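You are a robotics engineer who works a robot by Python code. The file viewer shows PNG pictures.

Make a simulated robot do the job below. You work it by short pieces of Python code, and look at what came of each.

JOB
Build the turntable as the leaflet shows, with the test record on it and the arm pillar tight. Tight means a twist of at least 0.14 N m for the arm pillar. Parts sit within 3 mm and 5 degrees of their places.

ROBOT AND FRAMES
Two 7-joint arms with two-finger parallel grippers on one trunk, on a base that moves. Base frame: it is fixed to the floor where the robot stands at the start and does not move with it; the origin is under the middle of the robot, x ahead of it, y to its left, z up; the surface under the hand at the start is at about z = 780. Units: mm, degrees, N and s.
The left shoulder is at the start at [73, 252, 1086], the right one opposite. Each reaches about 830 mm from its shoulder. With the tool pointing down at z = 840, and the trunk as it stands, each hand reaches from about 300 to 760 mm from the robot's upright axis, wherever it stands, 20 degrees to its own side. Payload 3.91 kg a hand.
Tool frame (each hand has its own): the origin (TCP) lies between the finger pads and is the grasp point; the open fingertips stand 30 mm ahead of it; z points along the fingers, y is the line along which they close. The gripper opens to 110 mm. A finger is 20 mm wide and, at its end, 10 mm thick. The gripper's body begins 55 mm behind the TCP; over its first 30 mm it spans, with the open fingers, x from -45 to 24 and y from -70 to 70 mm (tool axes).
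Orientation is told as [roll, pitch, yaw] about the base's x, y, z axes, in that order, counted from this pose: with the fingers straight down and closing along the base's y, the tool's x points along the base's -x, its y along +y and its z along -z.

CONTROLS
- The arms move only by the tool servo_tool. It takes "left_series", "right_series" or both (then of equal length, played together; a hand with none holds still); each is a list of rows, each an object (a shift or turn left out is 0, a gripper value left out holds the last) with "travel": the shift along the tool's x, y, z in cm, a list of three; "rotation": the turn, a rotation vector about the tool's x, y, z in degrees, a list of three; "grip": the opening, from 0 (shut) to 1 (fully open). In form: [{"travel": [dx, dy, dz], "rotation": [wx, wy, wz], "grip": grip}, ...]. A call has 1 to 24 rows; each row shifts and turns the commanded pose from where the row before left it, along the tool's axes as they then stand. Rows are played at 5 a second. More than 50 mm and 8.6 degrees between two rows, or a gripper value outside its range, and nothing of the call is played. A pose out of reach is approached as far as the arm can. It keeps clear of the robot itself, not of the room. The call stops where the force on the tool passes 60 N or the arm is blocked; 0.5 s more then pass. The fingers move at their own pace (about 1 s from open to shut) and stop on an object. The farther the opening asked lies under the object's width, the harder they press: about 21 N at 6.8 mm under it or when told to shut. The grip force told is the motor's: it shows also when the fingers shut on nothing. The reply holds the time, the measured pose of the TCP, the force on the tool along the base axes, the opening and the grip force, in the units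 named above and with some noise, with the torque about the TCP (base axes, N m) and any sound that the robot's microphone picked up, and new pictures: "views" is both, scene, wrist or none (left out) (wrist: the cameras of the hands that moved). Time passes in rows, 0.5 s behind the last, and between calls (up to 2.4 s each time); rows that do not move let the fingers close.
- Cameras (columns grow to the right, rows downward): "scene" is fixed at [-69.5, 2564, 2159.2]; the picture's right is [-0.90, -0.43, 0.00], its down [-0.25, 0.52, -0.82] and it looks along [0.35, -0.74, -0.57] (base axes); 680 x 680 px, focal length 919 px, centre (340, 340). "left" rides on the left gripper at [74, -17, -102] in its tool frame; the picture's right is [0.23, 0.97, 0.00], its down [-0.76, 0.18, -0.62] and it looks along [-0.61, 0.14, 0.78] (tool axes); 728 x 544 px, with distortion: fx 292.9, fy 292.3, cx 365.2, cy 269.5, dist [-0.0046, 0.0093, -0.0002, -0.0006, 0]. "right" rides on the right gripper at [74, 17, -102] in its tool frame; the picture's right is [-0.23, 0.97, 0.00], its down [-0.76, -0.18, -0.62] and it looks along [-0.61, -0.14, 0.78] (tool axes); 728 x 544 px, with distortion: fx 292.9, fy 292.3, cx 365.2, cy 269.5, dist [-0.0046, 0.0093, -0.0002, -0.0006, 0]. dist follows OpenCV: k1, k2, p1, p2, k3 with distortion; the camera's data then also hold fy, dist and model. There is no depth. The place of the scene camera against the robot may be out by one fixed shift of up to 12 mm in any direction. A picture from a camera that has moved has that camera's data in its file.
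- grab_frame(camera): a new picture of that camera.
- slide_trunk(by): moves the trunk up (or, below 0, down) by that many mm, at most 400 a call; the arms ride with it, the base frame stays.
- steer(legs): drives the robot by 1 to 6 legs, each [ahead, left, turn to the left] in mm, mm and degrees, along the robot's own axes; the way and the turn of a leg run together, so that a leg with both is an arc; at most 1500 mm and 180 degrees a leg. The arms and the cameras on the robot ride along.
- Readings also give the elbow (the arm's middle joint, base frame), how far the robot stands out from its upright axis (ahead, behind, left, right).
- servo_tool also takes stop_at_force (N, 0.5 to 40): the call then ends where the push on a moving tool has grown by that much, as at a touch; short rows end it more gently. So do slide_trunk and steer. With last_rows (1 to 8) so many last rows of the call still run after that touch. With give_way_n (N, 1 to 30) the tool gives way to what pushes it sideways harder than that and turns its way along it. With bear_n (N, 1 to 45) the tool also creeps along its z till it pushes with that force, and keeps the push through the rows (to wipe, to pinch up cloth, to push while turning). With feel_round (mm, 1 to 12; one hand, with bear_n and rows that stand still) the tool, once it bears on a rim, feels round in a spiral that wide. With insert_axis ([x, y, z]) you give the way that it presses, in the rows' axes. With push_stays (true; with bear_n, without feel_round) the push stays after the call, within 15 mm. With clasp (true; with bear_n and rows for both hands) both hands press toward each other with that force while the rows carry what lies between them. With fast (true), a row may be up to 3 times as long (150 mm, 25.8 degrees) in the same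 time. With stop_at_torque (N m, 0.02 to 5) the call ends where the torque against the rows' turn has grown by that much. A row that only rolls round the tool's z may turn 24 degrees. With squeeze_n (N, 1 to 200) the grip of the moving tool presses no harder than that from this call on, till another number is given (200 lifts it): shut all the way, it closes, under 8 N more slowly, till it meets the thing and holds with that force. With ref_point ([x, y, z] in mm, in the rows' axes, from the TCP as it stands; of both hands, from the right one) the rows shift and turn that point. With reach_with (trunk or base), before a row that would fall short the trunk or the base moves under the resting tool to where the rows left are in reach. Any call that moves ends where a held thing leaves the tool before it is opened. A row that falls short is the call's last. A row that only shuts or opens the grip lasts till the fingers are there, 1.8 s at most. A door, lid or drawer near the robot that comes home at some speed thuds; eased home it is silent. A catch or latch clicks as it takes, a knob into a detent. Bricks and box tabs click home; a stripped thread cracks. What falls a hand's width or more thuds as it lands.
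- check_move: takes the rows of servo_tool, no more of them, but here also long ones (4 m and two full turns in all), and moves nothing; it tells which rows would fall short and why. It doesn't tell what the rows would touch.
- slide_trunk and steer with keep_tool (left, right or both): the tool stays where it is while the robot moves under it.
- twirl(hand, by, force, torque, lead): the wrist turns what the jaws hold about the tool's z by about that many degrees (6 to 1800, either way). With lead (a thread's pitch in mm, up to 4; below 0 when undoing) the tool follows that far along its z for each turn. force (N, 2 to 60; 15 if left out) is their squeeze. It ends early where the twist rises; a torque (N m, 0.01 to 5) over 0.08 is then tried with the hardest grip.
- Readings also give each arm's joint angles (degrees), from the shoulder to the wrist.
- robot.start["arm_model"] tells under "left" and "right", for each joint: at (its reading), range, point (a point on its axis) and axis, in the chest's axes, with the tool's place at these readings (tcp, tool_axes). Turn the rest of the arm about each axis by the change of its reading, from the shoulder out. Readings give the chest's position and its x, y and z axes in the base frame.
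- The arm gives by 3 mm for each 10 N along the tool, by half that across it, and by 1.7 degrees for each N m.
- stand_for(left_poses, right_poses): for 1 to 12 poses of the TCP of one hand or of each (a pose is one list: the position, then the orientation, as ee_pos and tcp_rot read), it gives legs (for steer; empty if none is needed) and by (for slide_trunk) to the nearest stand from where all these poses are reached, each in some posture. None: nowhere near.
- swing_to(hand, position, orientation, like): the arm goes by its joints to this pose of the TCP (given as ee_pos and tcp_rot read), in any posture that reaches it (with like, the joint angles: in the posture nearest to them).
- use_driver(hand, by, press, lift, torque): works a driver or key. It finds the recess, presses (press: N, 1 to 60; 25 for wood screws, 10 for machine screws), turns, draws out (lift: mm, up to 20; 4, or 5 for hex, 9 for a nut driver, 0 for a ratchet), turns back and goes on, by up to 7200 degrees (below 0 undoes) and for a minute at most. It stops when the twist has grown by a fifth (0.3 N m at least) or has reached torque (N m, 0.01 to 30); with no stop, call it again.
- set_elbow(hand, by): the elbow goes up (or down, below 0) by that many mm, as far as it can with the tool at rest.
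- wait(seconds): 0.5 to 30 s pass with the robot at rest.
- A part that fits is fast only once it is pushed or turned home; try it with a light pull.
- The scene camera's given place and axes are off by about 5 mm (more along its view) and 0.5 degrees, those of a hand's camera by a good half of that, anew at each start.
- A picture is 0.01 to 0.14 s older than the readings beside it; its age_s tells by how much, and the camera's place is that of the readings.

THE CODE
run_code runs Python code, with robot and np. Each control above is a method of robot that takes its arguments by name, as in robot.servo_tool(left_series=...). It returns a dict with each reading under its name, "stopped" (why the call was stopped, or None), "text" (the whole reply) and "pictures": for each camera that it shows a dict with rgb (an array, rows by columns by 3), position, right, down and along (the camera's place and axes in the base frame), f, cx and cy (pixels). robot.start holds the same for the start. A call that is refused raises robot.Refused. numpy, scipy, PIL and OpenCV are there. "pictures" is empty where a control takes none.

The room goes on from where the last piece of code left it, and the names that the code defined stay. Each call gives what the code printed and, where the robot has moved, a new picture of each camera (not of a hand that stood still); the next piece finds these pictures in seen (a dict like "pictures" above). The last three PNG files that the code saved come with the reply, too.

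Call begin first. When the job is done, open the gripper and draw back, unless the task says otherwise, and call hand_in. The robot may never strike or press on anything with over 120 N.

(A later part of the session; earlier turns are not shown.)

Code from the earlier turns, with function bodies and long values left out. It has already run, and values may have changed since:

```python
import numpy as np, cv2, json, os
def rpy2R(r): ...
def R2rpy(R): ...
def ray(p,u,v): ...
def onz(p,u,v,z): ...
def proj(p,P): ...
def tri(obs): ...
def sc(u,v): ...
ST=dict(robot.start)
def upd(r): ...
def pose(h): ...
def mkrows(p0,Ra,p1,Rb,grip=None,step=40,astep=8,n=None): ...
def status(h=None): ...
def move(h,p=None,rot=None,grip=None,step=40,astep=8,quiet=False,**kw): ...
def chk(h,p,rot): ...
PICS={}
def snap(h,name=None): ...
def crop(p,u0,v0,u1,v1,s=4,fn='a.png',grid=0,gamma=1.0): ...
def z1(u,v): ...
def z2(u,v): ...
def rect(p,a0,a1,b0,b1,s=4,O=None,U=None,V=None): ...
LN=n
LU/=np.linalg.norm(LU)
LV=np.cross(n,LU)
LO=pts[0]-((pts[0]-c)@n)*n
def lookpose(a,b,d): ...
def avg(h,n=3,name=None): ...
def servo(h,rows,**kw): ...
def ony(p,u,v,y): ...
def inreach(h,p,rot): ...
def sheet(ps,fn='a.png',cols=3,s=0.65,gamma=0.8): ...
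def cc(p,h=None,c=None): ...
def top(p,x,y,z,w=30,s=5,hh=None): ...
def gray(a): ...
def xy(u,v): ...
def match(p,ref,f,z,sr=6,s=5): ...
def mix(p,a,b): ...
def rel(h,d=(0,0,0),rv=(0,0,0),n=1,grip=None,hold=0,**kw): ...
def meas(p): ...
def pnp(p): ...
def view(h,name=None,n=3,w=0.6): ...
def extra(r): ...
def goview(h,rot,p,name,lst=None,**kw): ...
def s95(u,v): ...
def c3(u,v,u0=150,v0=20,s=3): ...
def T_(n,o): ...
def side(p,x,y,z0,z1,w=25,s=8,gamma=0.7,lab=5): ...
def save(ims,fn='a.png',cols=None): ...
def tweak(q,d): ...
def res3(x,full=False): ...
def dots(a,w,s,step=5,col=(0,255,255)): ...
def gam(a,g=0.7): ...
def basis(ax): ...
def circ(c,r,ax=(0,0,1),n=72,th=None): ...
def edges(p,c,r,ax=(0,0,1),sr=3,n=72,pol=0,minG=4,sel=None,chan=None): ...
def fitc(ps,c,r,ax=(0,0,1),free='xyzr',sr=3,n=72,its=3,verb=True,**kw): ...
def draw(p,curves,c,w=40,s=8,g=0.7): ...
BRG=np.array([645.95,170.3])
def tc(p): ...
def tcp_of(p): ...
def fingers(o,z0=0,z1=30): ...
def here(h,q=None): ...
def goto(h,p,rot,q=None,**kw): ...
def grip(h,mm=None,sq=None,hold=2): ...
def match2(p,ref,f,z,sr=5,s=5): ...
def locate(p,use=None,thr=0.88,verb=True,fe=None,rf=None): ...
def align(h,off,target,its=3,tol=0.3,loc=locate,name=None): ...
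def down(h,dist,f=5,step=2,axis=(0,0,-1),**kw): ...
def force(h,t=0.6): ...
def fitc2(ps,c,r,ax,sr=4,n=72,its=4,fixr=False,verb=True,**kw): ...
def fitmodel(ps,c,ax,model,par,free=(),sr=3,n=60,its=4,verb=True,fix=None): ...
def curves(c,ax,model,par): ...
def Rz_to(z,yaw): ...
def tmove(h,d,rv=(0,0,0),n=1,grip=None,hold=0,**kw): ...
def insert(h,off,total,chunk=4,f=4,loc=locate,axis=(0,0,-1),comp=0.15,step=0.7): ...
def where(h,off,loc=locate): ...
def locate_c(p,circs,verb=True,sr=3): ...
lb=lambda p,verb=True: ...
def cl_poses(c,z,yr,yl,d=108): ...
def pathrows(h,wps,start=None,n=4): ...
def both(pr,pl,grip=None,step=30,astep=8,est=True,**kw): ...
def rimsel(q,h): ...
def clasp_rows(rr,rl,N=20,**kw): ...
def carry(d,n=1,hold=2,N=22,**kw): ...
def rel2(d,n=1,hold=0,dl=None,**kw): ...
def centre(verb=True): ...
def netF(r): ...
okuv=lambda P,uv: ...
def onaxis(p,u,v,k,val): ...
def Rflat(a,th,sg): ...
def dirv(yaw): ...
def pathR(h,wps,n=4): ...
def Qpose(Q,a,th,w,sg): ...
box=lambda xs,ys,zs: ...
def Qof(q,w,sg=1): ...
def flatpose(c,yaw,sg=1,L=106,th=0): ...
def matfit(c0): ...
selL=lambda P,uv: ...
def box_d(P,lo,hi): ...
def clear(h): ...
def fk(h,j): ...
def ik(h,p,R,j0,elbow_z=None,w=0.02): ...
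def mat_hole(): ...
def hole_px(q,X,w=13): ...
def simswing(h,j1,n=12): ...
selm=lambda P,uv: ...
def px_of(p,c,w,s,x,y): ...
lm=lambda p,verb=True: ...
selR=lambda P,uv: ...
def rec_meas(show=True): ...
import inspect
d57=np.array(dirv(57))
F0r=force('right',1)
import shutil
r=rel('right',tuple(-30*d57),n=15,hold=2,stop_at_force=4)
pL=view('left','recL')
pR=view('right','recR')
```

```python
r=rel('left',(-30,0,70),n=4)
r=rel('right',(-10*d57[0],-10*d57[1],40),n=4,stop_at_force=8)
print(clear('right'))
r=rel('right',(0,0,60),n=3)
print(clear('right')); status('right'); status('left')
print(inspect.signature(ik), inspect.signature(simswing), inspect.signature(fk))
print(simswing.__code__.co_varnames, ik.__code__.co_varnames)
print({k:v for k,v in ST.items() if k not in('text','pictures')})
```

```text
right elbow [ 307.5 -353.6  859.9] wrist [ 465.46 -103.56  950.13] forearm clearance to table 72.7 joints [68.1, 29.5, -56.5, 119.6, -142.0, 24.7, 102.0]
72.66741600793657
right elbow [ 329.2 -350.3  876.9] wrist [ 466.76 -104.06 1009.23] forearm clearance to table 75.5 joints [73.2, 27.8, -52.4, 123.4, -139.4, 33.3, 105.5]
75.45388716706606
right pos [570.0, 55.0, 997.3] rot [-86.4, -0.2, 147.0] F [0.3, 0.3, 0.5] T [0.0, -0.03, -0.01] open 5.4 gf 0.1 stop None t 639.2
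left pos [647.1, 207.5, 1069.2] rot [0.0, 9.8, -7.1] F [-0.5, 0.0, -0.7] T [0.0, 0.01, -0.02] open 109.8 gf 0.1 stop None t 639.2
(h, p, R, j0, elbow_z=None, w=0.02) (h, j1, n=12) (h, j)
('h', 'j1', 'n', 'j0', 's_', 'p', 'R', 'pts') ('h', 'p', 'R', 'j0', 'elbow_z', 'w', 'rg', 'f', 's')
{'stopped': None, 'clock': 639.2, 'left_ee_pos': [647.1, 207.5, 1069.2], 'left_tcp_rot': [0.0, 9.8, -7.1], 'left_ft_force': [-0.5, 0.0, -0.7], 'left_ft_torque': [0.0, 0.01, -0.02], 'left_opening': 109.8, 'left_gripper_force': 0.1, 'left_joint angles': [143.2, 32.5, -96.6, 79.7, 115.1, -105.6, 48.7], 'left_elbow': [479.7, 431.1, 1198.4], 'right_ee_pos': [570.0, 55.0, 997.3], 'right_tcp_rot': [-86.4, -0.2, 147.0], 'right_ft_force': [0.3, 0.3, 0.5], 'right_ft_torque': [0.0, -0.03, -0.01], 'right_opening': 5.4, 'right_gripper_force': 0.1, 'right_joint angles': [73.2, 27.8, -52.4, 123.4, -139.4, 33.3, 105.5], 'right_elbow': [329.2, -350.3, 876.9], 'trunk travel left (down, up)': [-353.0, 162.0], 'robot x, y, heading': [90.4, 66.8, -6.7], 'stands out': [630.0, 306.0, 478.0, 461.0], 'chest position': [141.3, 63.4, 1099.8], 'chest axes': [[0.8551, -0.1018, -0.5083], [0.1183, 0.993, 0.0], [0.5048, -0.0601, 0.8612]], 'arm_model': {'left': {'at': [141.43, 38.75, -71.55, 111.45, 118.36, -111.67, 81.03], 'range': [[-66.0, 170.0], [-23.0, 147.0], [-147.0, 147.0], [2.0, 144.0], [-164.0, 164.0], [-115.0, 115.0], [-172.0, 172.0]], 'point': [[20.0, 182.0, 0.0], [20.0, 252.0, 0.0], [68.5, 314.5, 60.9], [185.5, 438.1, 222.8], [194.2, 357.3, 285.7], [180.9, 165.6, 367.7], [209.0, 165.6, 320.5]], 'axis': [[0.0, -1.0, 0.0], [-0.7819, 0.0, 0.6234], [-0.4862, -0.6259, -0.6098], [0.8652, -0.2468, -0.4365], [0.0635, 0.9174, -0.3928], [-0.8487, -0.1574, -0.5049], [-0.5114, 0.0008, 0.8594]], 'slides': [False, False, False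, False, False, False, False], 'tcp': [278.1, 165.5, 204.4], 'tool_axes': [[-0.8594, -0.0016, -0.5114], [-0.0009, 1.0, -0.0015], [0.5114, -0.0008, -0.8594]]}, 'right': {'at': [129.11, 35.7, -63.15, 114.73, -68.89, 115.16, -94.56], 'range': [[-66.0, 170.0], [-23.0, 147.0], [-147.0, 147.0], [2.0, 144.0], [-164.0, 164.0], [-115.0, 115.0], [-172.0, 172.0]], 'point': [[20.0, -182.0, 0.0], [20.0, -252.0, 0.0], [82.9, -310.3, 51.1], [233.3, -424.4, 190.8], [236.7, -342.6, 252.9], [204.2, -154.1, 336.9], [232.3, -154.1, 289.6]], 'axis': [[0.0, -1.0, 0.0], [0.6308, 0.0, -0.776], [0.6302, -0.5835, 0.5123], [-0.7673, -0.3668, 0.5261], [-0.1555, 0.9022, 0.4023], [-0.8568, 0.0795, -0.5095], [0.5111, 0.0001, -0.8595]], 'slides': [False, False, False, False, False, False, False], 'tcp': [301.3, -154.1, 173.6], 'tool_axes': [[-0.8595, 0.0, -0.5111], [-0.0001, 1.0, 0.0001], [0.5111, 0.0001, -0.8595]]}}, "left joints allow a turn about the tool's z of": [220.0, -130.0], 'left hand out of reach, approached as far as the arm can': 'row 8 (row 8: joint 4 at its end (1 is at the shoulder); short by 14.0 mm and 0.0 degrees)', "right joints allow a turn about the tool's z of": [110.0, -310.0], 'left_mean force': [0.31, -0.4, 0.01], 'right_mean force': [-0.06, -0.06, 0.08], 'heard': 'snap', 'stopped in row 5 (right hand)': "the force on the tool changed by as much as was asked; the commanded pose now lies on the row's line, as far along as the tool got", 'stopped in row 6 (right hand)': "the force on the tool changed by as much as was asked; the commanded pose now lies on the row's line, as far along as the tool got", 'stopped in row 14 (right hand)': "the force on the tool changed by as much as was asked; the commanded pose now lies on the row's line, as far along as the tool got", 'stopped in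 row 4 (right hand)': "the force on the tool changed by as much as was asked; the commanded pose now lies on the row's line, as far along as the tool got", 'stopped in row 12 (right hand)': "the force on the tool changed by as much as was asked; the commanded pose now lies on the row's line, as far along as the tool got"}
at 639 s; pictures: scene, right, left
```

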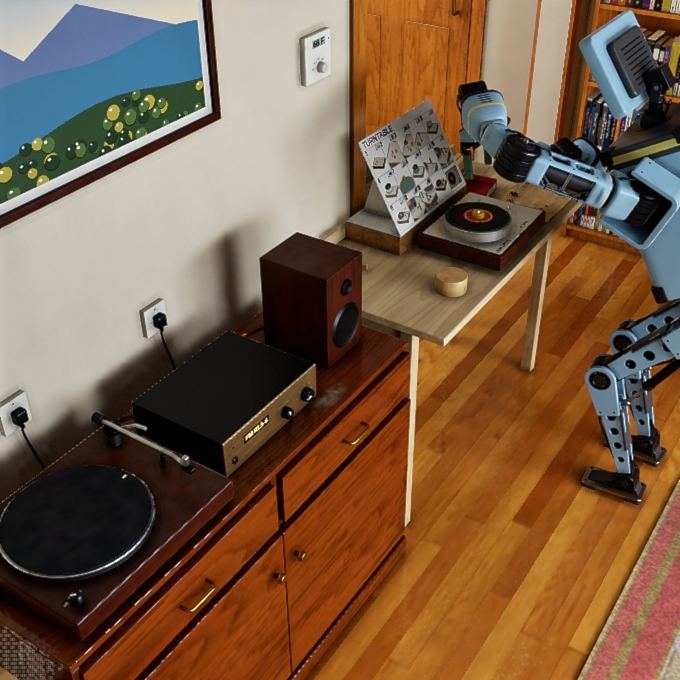

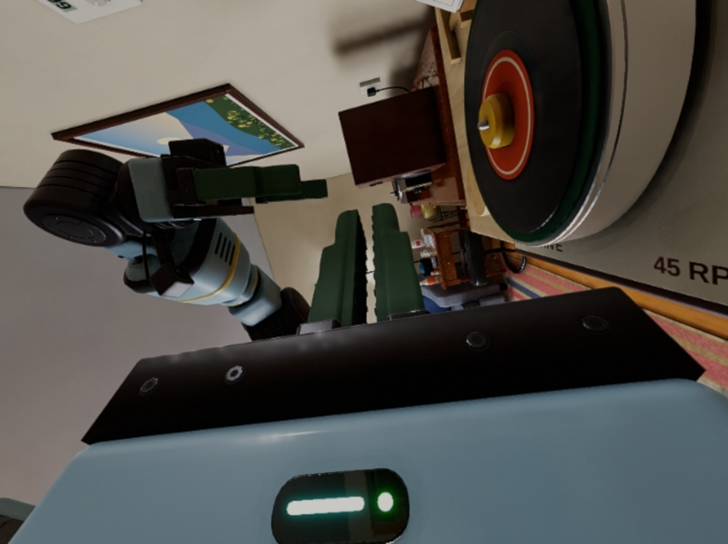

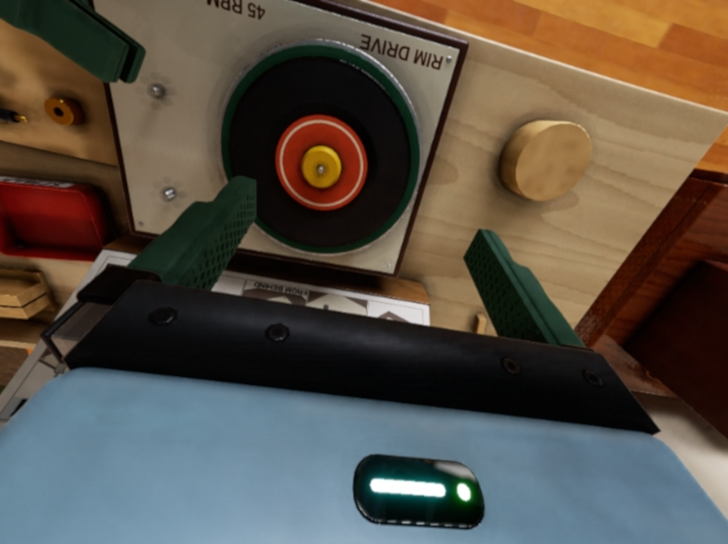

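```python
r=move('left',[540,330,1050],[0,0,-7])
tp=[500,-170,1020]; tR=rpy2R([0,0,-7])
res=ik('right',np.array(tp,float),tR,np.array([130,35,-70,115,-72,110,-95.]))
print(res)
j1=res[0] if isinstance(res,tuple) else res
simswing('right',j1)
```

```text
left pos [539.8, 329.6, 1048.4] rot [-0.1, 0.0, -6.9] F [0.1, 0.3, -1.2] T [-0.04, 0.01, -0.01] open 109.8 gf 0.1 stop None t 640.7
(array([ 123.74,   43.88,  -72.12,  116.16,  -78.58,  106.92, -105.43]), np.float64(1.3920252892149811e-05), array([ 361.32, -428.77, 1114.87]))
tcp [570.41  54.31 995.7 ] wrist [ 466.97 -104.59 1007.71] elbow [ 331.04 -349.15  877.45]
tcp [574.54  48.71 985.03] wrist [ 474.36 -108.15 1023.18] elbow [ 343.71 -357.93  897.51]
tcp [576.63  39.08 975.37] wrist [ 481.1  -112.22 1039.26] elbow [ 354.46 -366.42  918.46]
tcp [576.66  25.51 967.43] wrist [ 487.12 -116.77 1055.96] elbow [ 363.23 -374.62  940.11]
tcp [574.62   8.23 961.85] wrist [ 492.35 -121.83 1073.28] elbow [ 369.97 -382.5   962.27]
tcp [570.45 -12.32 959.2 ] wrist [ 496.72 -127.36 1091.22] elbow [ 374.67 -390.07  984.73]
tcp [564.1  -35.58 959.94] wrist [ 500.14 -133.37 1109.76] elbow [ 377.33 -397.32 1007.3 ]
tcp [555.55 -60.93 964.38] wrist [ 502.52 -139.84 1128.88] elbow [ 377.97 -404.25 1029.77]
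tcp [544.78 -87.68 972.66] wrist [ 503.79 -146.76 1148.53] elbow [ 376.62 -410.86 1051.94]
tcp [ 531.85 -115.17  984.8 ] wrist [ 503.84 -154.1  1168.65] elbow [ 373.34 -417.15 1073.64]
tcp [ 516.86 -142.78 1000.67] wrist [ 502.61 -161.85 1189.17] elbow [ 368.21 -423.12 1094.67]
tcp [ 500. -170. 1020.] wrist [ 500.01 -169.99 1209.99] elbow [ 361.32 -428.77 1114.87]
at 641 s; pictures: scene, left
```

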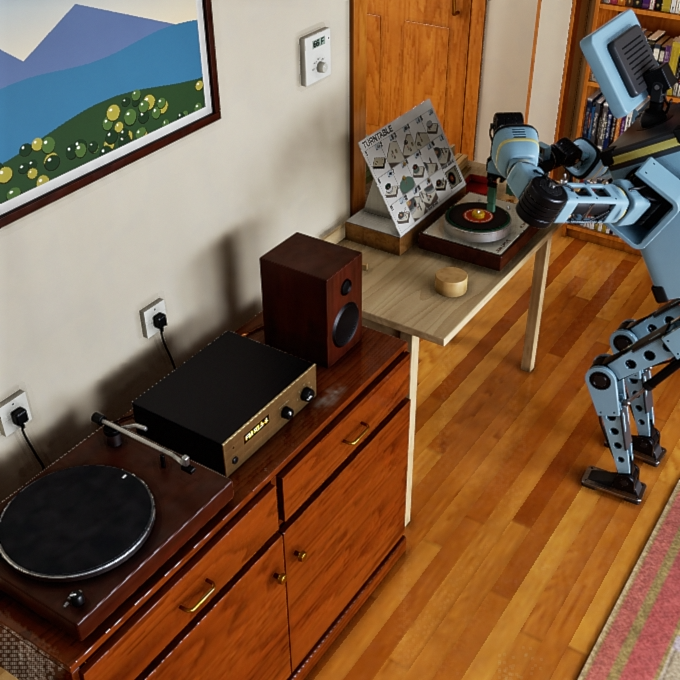

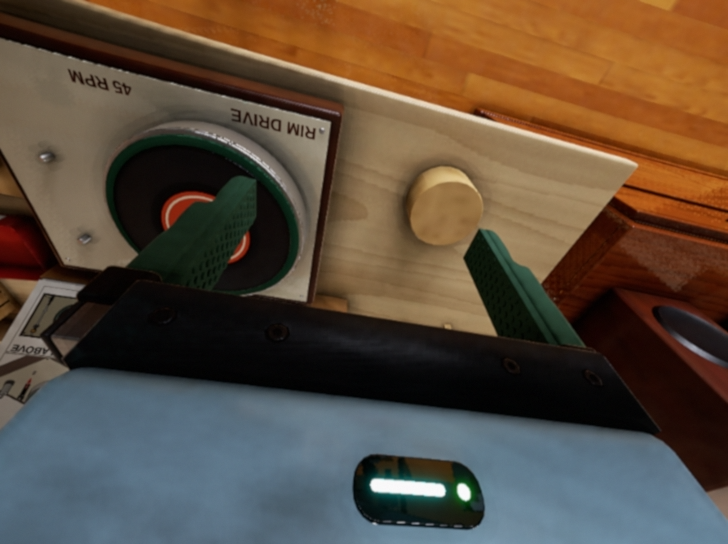

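```python
for k in list(ST):
    if k.startswith('stopped in') or k=='heard' or 'out of reach' in k: ST.pop(k)
r=robot.swing_to(hand='right',position=[500.,-170.,1020.],orientation=[0.,0.,-7.],like=[float(v) for v in j1]); upd(r); extra(r); status('right'); clear('right')
x,y,hd=ST['robot x, y, heading']
dx,dy=172-x,118-y; c_,s_=np.cos(np.radians(hd)),np.sin(np.radians(hd))
r=robot.steer(legs=[[float(c_*dx+s_*dy),float(-s_*dx+c_*dy),0.]]); upd(r); extra(r); print(ST['robot x, y, heading']); status('right'); status('left')
grip('right',60,200)
```

```text
right pos [498.6, -170.4, 1019.6] rot [-0.1, -0.2, -7.0] F [-0.5, 0.3, 0.0] T [0.02, -0.01, 0.01] open 5.4 gf 0.1 stop None t 645.9
right elbow [ 364.1 -424.8 1102.5] wrist [ 497.98 -169.99 1209.6 ] forearm clearance to table 275.8 joints [121.1, 43.2, -68.8, 116.4, -79.8, 109.1, -104.8]
[168.3, 116.6, -7.1]
right pos [580.8, -119.6, 1021.0] rot [0.0, -0.2, -7.3] F [-0.1, 0.5, -0.4] T [-0.06, 0.01, -0.01] open 5.4 gf 0.1 stop None t 647.5
left pos [620.9, 378.7, 1047.7] rot [-0.1, 0.3, -7.1] F [-0.6, -0.4, 0.0] T [-0.02, -0.01, 0.01] open 109.8 gf 0.0 stop None t 647.5
right pos [580.7, -119.8, 1021.0] rot [0.0, -0.1, -7.3] F [-0.4, 0.1, -0.4] T [-0.01, -0.01, 0.01] open 59.6 gf 0.2 stop None t 648.6
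at 649 s; pictures: scene, right, left
```

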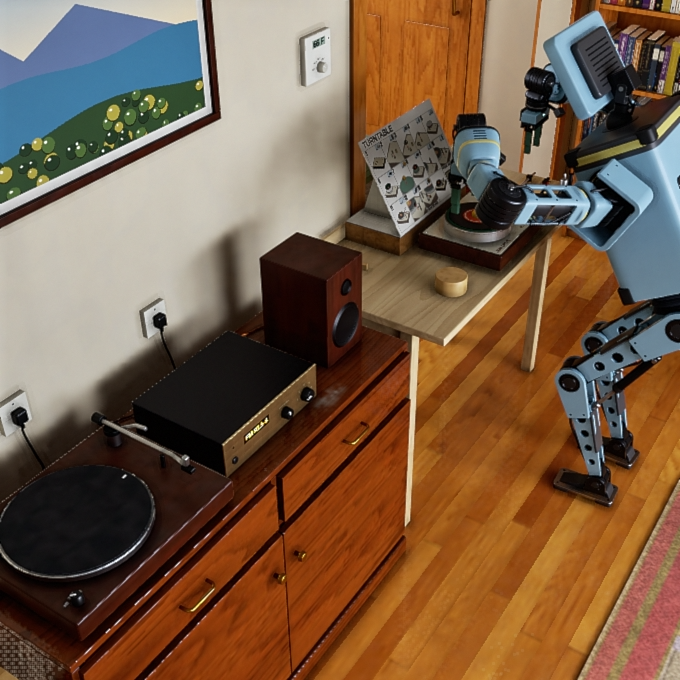

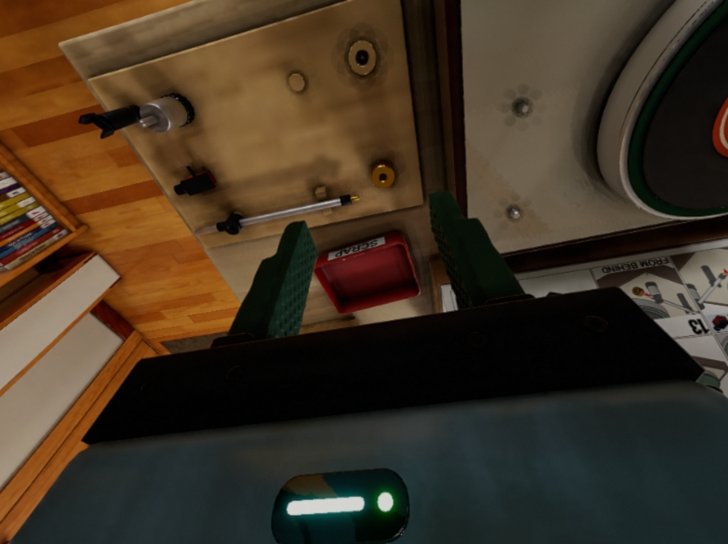

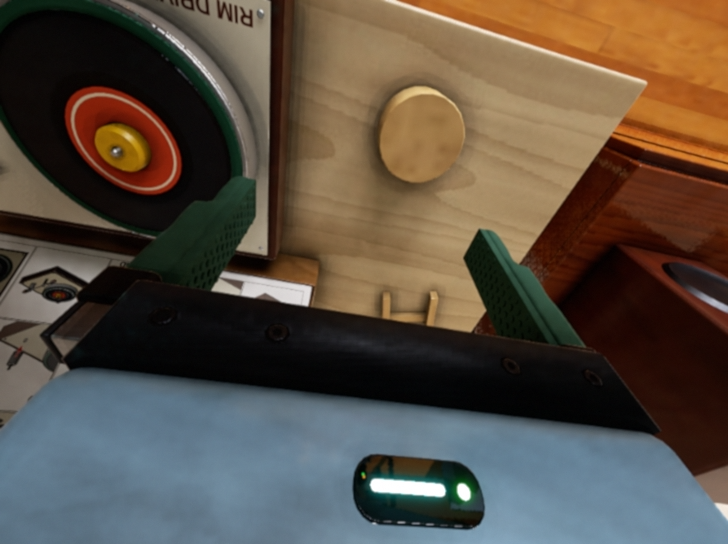

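```python
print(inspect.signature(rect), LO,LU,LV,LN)
print(list(PICS.keys()))
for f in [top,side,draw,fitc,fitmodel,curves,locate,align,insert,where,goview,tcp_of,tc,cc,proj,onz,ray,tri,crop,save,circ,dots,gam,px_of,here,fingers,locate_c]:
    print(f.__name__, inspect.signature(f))
from PIL import Image
save([np.ascontiguousarray(PICS[k]['rgb'][::-1,::-1]) for k in ['bot0','bot1','bot2','mid2']],'a.png',2)
```

```text
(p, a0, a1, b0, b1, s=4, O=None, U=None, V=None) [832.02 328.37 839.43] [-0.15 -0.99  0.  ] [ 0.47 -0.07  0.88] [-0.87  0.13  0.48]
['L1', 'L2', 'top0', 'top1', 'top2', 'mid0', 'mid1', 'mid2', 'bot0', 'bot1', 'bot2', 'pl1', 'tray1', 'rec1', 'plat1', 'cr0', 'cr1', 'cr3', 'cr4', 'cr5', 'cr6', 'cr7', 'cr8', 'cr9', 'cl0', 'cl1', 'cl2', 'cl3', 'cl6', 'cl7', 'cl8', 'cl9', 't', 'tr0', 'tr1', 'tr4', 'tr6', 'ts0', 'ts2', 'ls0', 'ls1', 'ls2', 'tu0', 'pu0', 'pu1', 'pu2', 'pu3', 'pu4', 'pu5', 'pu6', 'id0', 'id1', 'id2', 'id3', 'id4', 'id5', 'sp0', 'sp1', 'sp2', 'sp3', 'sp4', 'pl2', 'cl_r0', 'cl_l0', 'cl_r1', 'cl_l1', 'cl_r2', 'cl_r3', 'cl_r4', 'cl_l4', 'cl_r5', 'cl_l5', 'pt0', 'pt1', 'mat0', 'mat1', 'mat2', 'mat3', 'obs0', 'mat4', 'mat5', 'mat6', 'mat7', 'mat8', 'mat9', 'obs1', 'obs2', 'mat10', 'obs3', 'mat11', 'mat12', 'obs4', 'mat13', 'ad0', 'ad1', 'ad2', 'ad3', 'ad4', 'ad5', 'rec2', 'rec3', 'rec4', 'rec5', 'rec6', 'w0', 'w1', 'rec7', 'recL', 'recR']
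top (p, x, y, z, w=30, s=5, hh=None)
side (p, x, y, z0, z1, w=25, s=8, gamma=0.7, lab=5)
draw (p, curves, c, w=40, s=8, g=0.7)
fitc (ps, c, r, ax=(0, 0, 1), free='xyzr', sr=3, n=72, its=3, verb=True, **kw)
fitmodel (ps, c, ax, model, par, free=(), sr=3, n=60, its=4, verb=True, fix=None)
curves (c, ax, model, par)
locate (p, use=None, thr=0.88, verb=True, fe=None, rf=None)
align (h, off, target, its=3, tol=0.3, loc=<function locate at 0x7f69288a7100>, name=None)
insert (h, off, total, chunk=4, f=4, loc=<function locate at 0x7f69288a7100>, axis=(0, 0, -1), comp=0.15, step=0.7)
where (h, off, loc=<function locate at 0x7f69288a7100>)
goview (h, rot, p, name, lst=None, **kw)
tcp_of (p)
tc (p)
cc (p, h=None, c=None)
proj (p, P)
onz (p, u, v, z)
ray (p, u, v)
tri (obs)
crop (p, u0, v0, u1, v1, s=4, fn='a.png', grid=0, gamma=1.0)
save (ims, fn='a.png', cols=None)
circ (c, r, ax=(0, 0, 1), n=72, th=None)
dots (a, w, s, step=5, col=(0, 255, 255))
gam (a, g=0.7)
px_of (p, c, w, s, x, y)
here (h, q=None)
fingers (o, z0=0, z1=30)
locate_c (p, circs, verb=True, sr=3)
at 649 s; pictures: a.png
```

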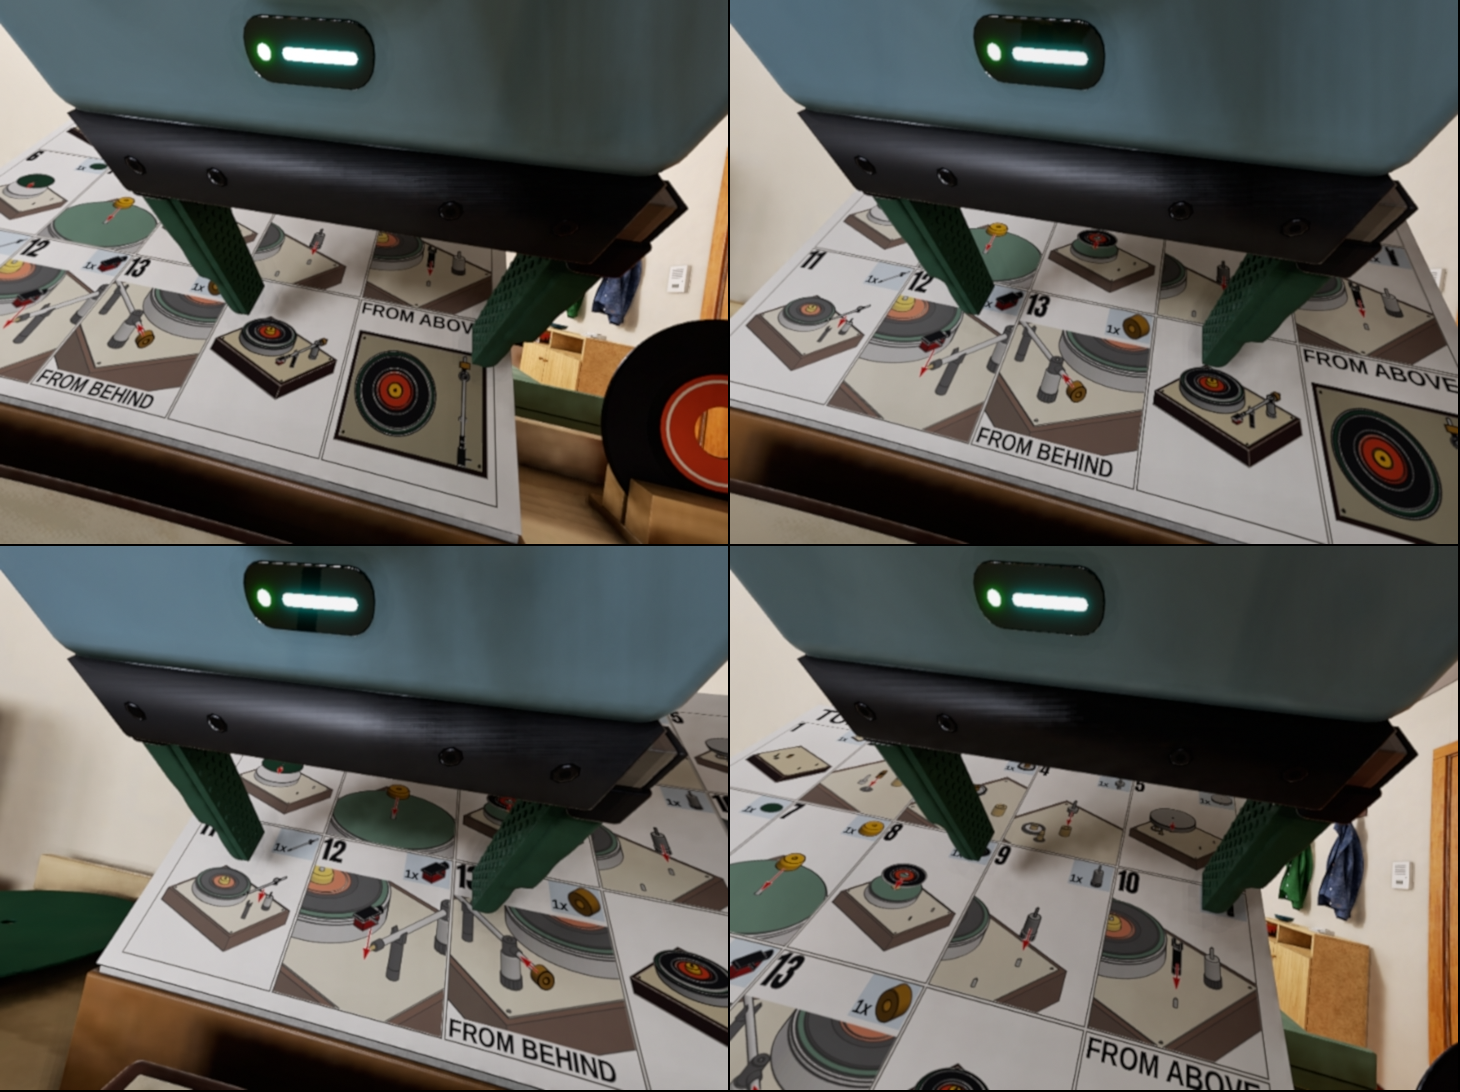

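```python
a=rect(PICS['mid2'],240,415,85,175,6)
b=rect(PICS['bot2'],5,175,5,90,6)
c=rect(PICS['bot1'],165,335,5,90,6)
d=rect(PICS['bot0'],325,415,5,90,11)
print([np.shape(x) for x in (a,b,c,d)])
save([a,b],'a.png',1); save([c],'b.png',1); save([d],'c.png',1)
```

```text
[(540, 1050, 3), (510, 1020, 3), (510, 1020, 3), (935, 990, 3)]
at 649 s; pictures: a.png, b.png, c.png
```

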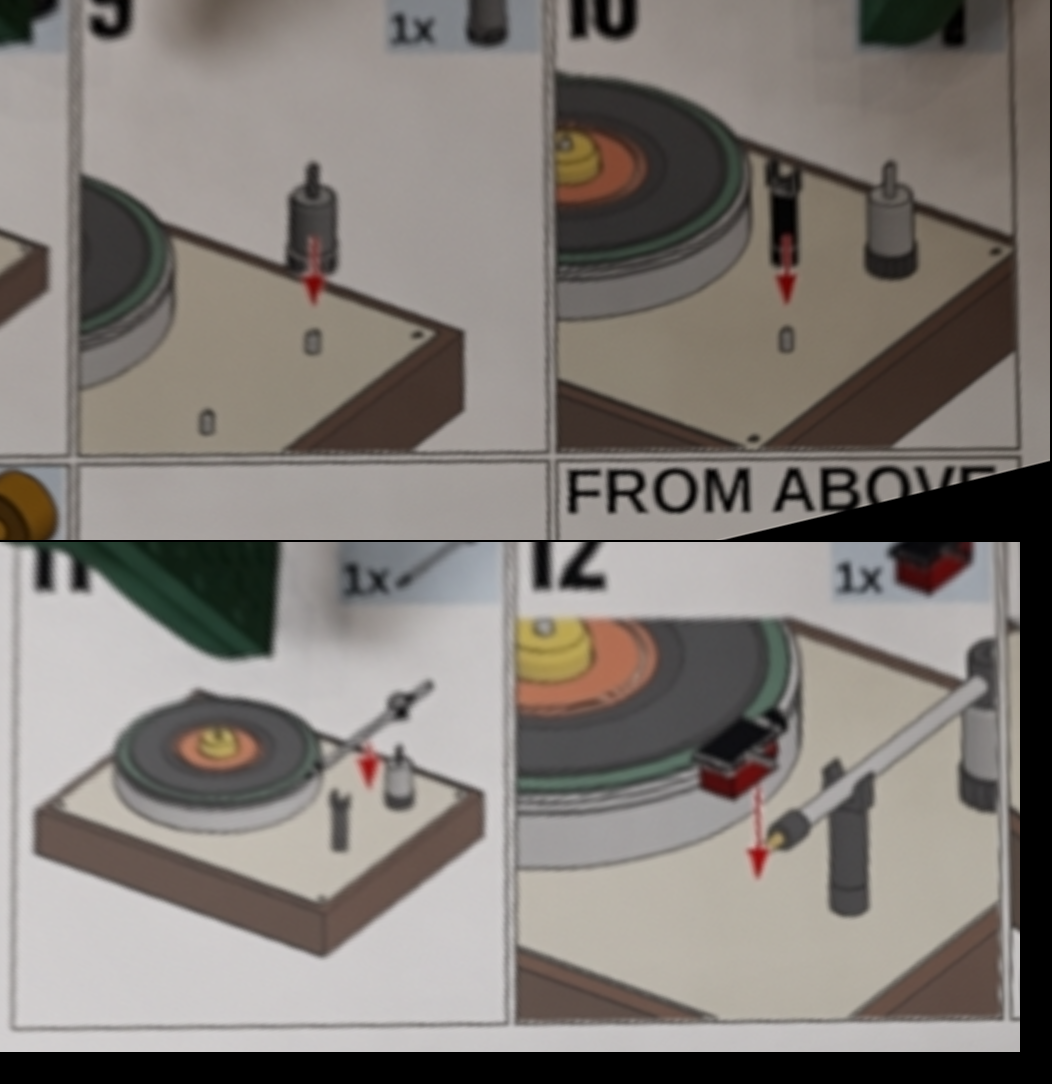

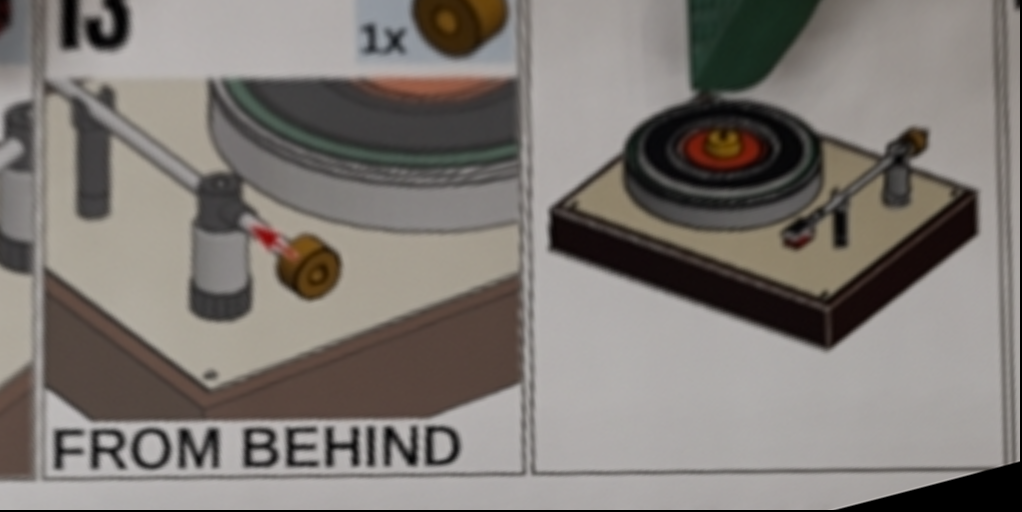

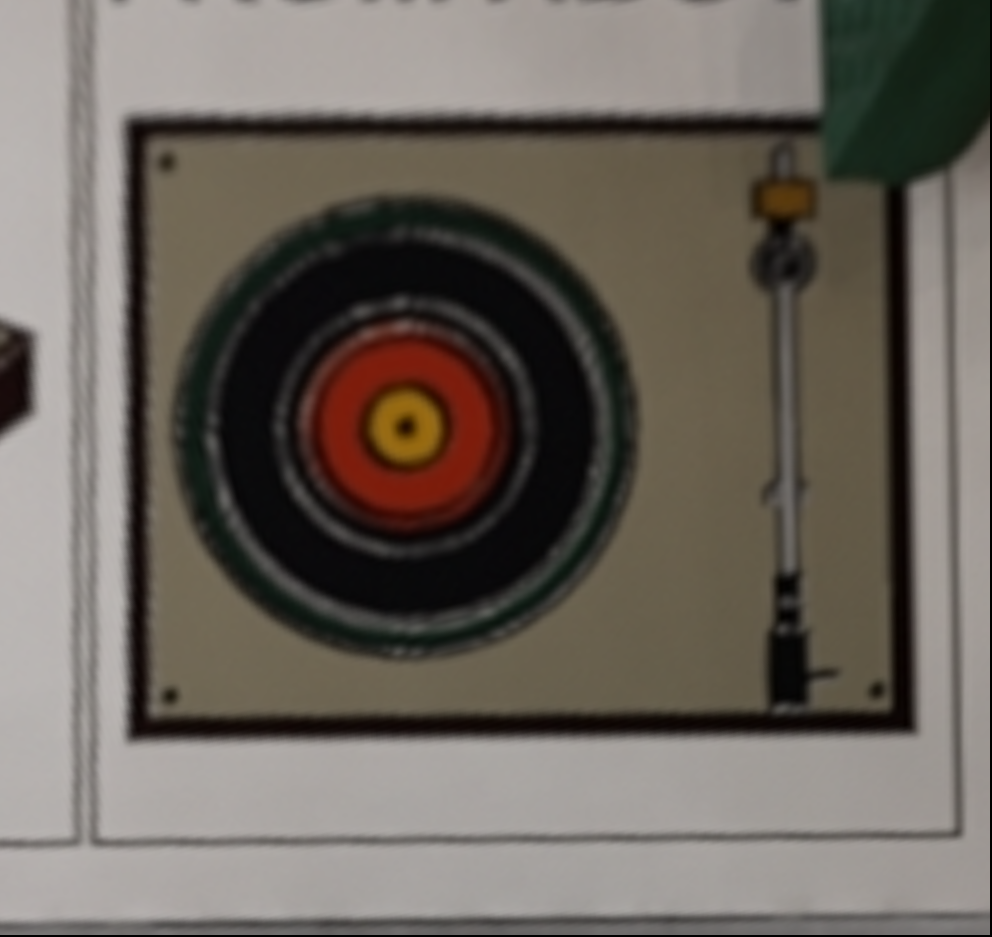

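```python
grip('right',90)
SV=[]
for nm,rot,p in [('st0',[0,0,-7],[650,-5,925]),('st1',[0,0,-7],[705,-8,905]),('st2',[0,0,-90],[660,-25,930]),('st3',[0,0,50],[665,-5,930])]:
    goview('right',rot,p,nm,SV)
print(len(SV))
ims=[]
for q in SV:
    ims.append(draw(q,[circ([696.5,-1.5,839.9],4,n=24),circ([696.5,-1.5,851],4,n=24)],[696.5,-1.5,845],28,8))
for q in SV:
    ims.append(draw(q,[circ([598,10.5,839.9],3.25,n=24),circ([598,10.5,852],3.25,n=24)],[598,10.5,845],28,8))
save(ims,'a.png',4)
save([np.ascontiguousarray(q['rgb'][::-1,::-1]) for q in SV],'b.png',2)
```

```text
right pos [580.7, -119.7, 1021.1] rot [0.0, -0.1, -7.3] F [0.4, 0.2, -0.5] T [-0.01, -0.02, 0.0] open 90.6 gf 0.1 stop None t 649.8
right pos [649.3, -4.2, 923.7] rot [-0.2, 0.0, -7.3] F [0.8, 0.3, -0.7] T [-0.05, -0.01, 0.02] open 90.6 gf 0.1 stop None t 651.3
[510.6, -280.0, 1084.7]
right pos [705.4, -8.3, 906.8] rot [0.0, -0.1, -6.9] F [-0.2, 0.8, 0.3] T [0.01, 0.01, 0.01] open 90.6 gf 0.1 stop None t 652.7
[522.9, -257.3, 1077.8]
right pos [661.0, -24.7, 928.4] rot [0.0, -0.1, -89.7] F [-0.3, -0.5, -0.2] T [0.01, 0.05, 0.01] open 90.6 gf 0.1 stop None t 656.0
[506.0, -290.7, 1090.7]
right pos [665.9, -5.7, 930.2] rot [0.1, 0.3, 49.9] F [0.0, -0.1, -0.3] T [-0.01, -0.01, 0.03] open 90.6 gf 0.0 stop None t 660.6
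[515.3, -270.9, 1089.4]
4
at 661 s; pictures: scene, right, a.png, b.png
```

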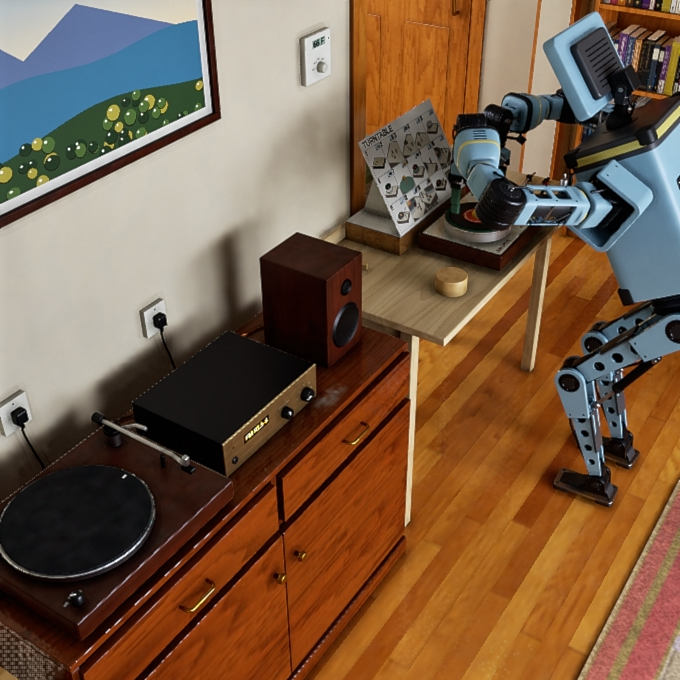

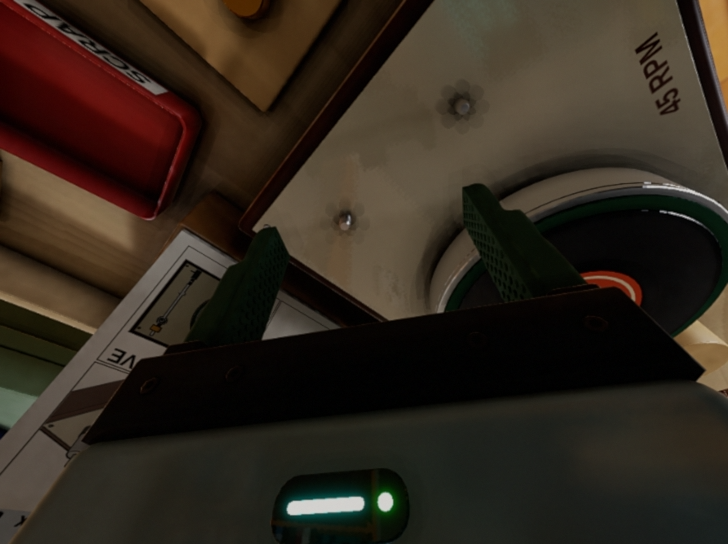

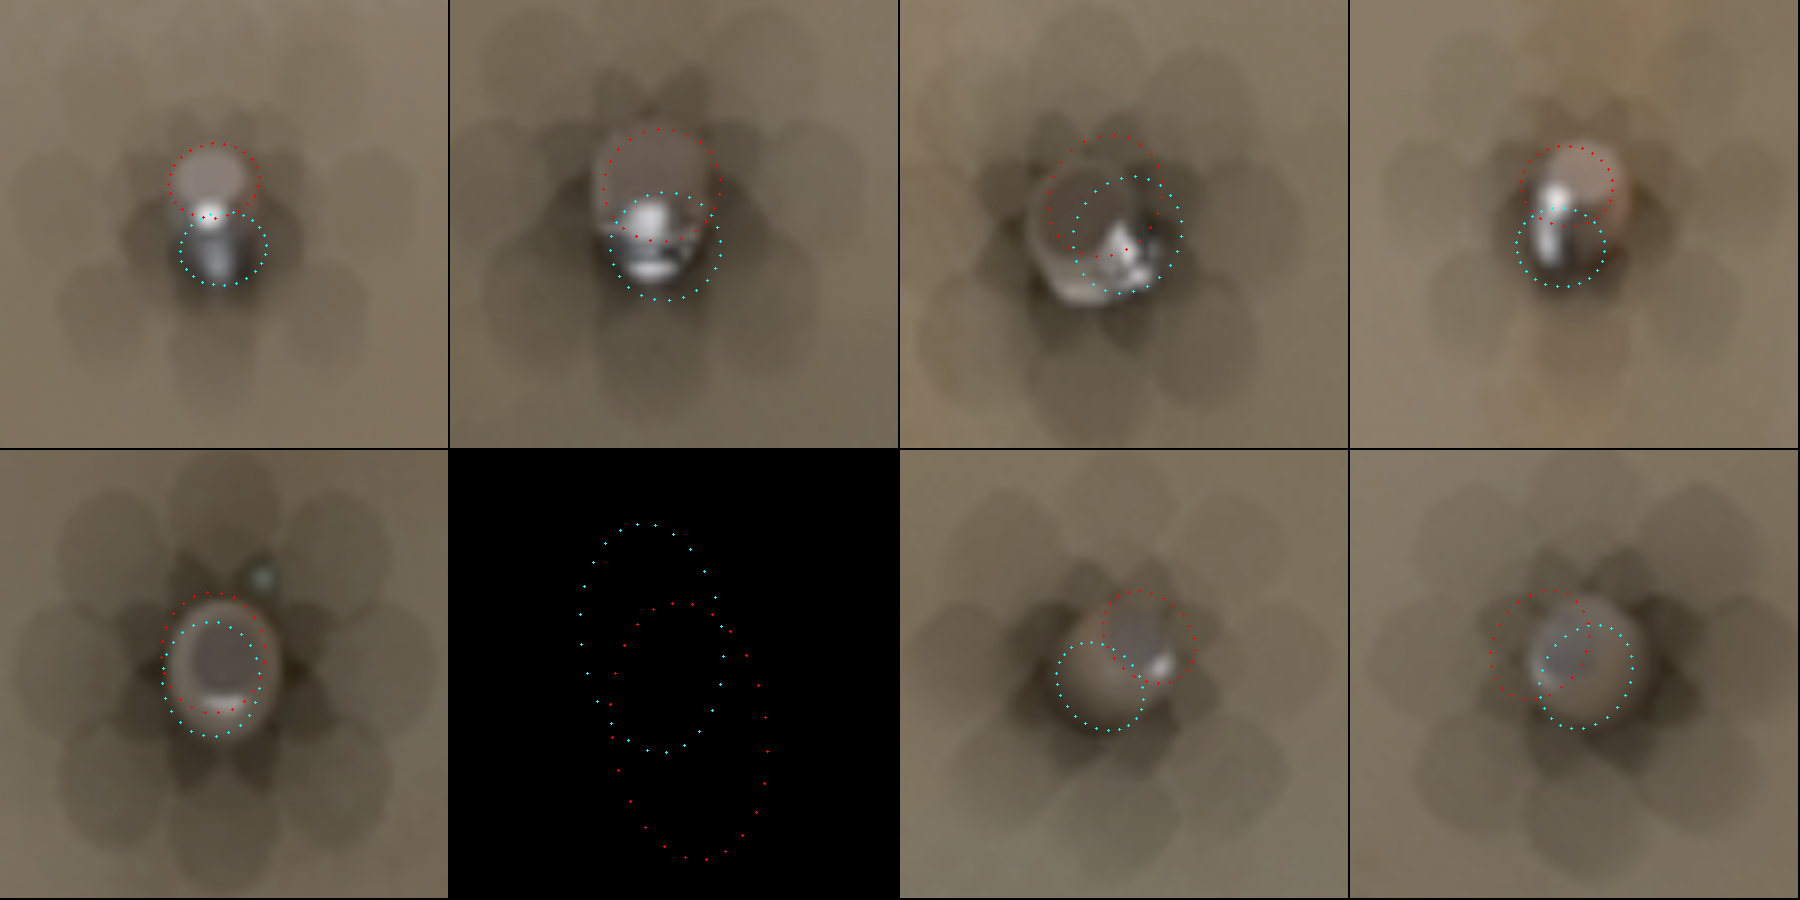

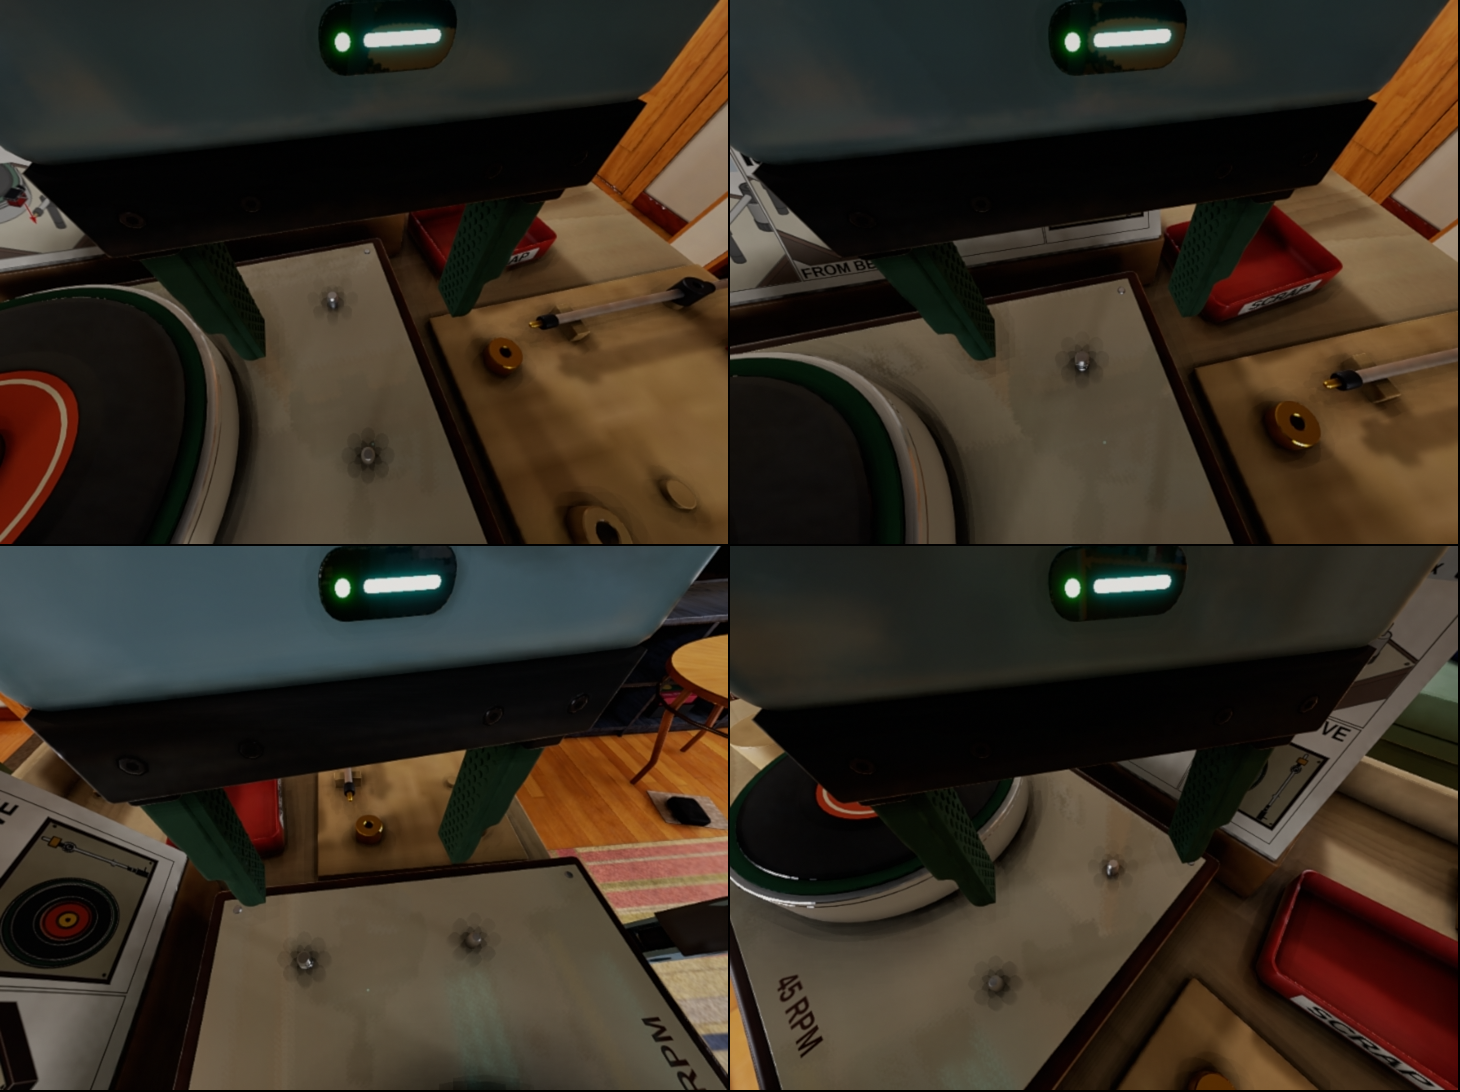

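```python
obs=[(SV[i],)+tuple(px_of(SV[i],[696.5,-1.5,845],28,8,x,y)) for i,(x,y) in enumerate([(212,175),(198,168),(187,210),(235,175)])]
print(tri(obs))
for o in obs: print(onz(o[0],o[1],o[2],851))
obs=[(SV[i],)+tuple(px_of(SV[i],[598,10.5,845],28,8,x,y)) for i,(x,y) in [(0,(225,213)),(2,(237,190)),(3,(218,200))]]
print(tri(obs))
for o in obs: print(onz(o[0],o[1],o[2],852))
move('right',[620,-100,960],[0,0,10])
PV=[]
goview('right',[0,0,-7],[520,-255,915],'pi0',PV)
goview('right',[0,0,-80],[528,-270,915],'pi1',PV)
c=[531.7,-257.1,788]
ims=[draw(q,[circ([c[0],c[1],788],13.5),circ([c[0],c[1],832],12),circ([c[0],c[1],853],2.75,n=24),circ([c[0],c[1],800],13.5)],[c[0],c[1],820],55,7) for q in PV]
save(ims,'a.png',2)
save([np.ascontiguousarray(gam(q['rgb'])[::-1,::-1]) for q in PV],'b.png',2)
```

```text
(array([698.54,  -1.5 , 849.23]), [0.34, 0.33, 0.55, 0.67])
[697.07  -1.53 851.  ]
[697.92  -0.99 851.  ]
[697.83  -0.76 851.  ]
[698.32  -2.22 851.  ]
(array([597.97,   9.83, 848.96]), [0.48, 0.36, 0.81])
[597.16  10.   852.  ]
[598.92  10.55 852.  ]
[598.92   8.69 852.  ]
right pos [617.3, -102.3, 961.3] rot [-0.1, -0.2, 10.1] F [0.6, 0.1, 0.1] T [0.03, 0.01, 0.01] open 90.6 gf 0.1 stop None t 662.6
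right pos [522.5, -252.6, 912.7] rot [0.5, 0.0, -7.1] F [0.3, -0.6, -0.4] T [0.01, 0.0, -0.04] open 90.6 gf 0.0 stop None t 664.0
[292.8, -461.8, 1080.9]
right pos [528.6, -269.4, 914.5] rot [-0.2, -0.3, -79.9] F [0.5, 0.1, 0.0] T [0.0, 0.01, 0.03] open 90.6 gf 0.0 stop None t 666.9
[290.1, -461.4, 1087.2]
at 667 s; pictures: scene, right, a.png, b.png
```

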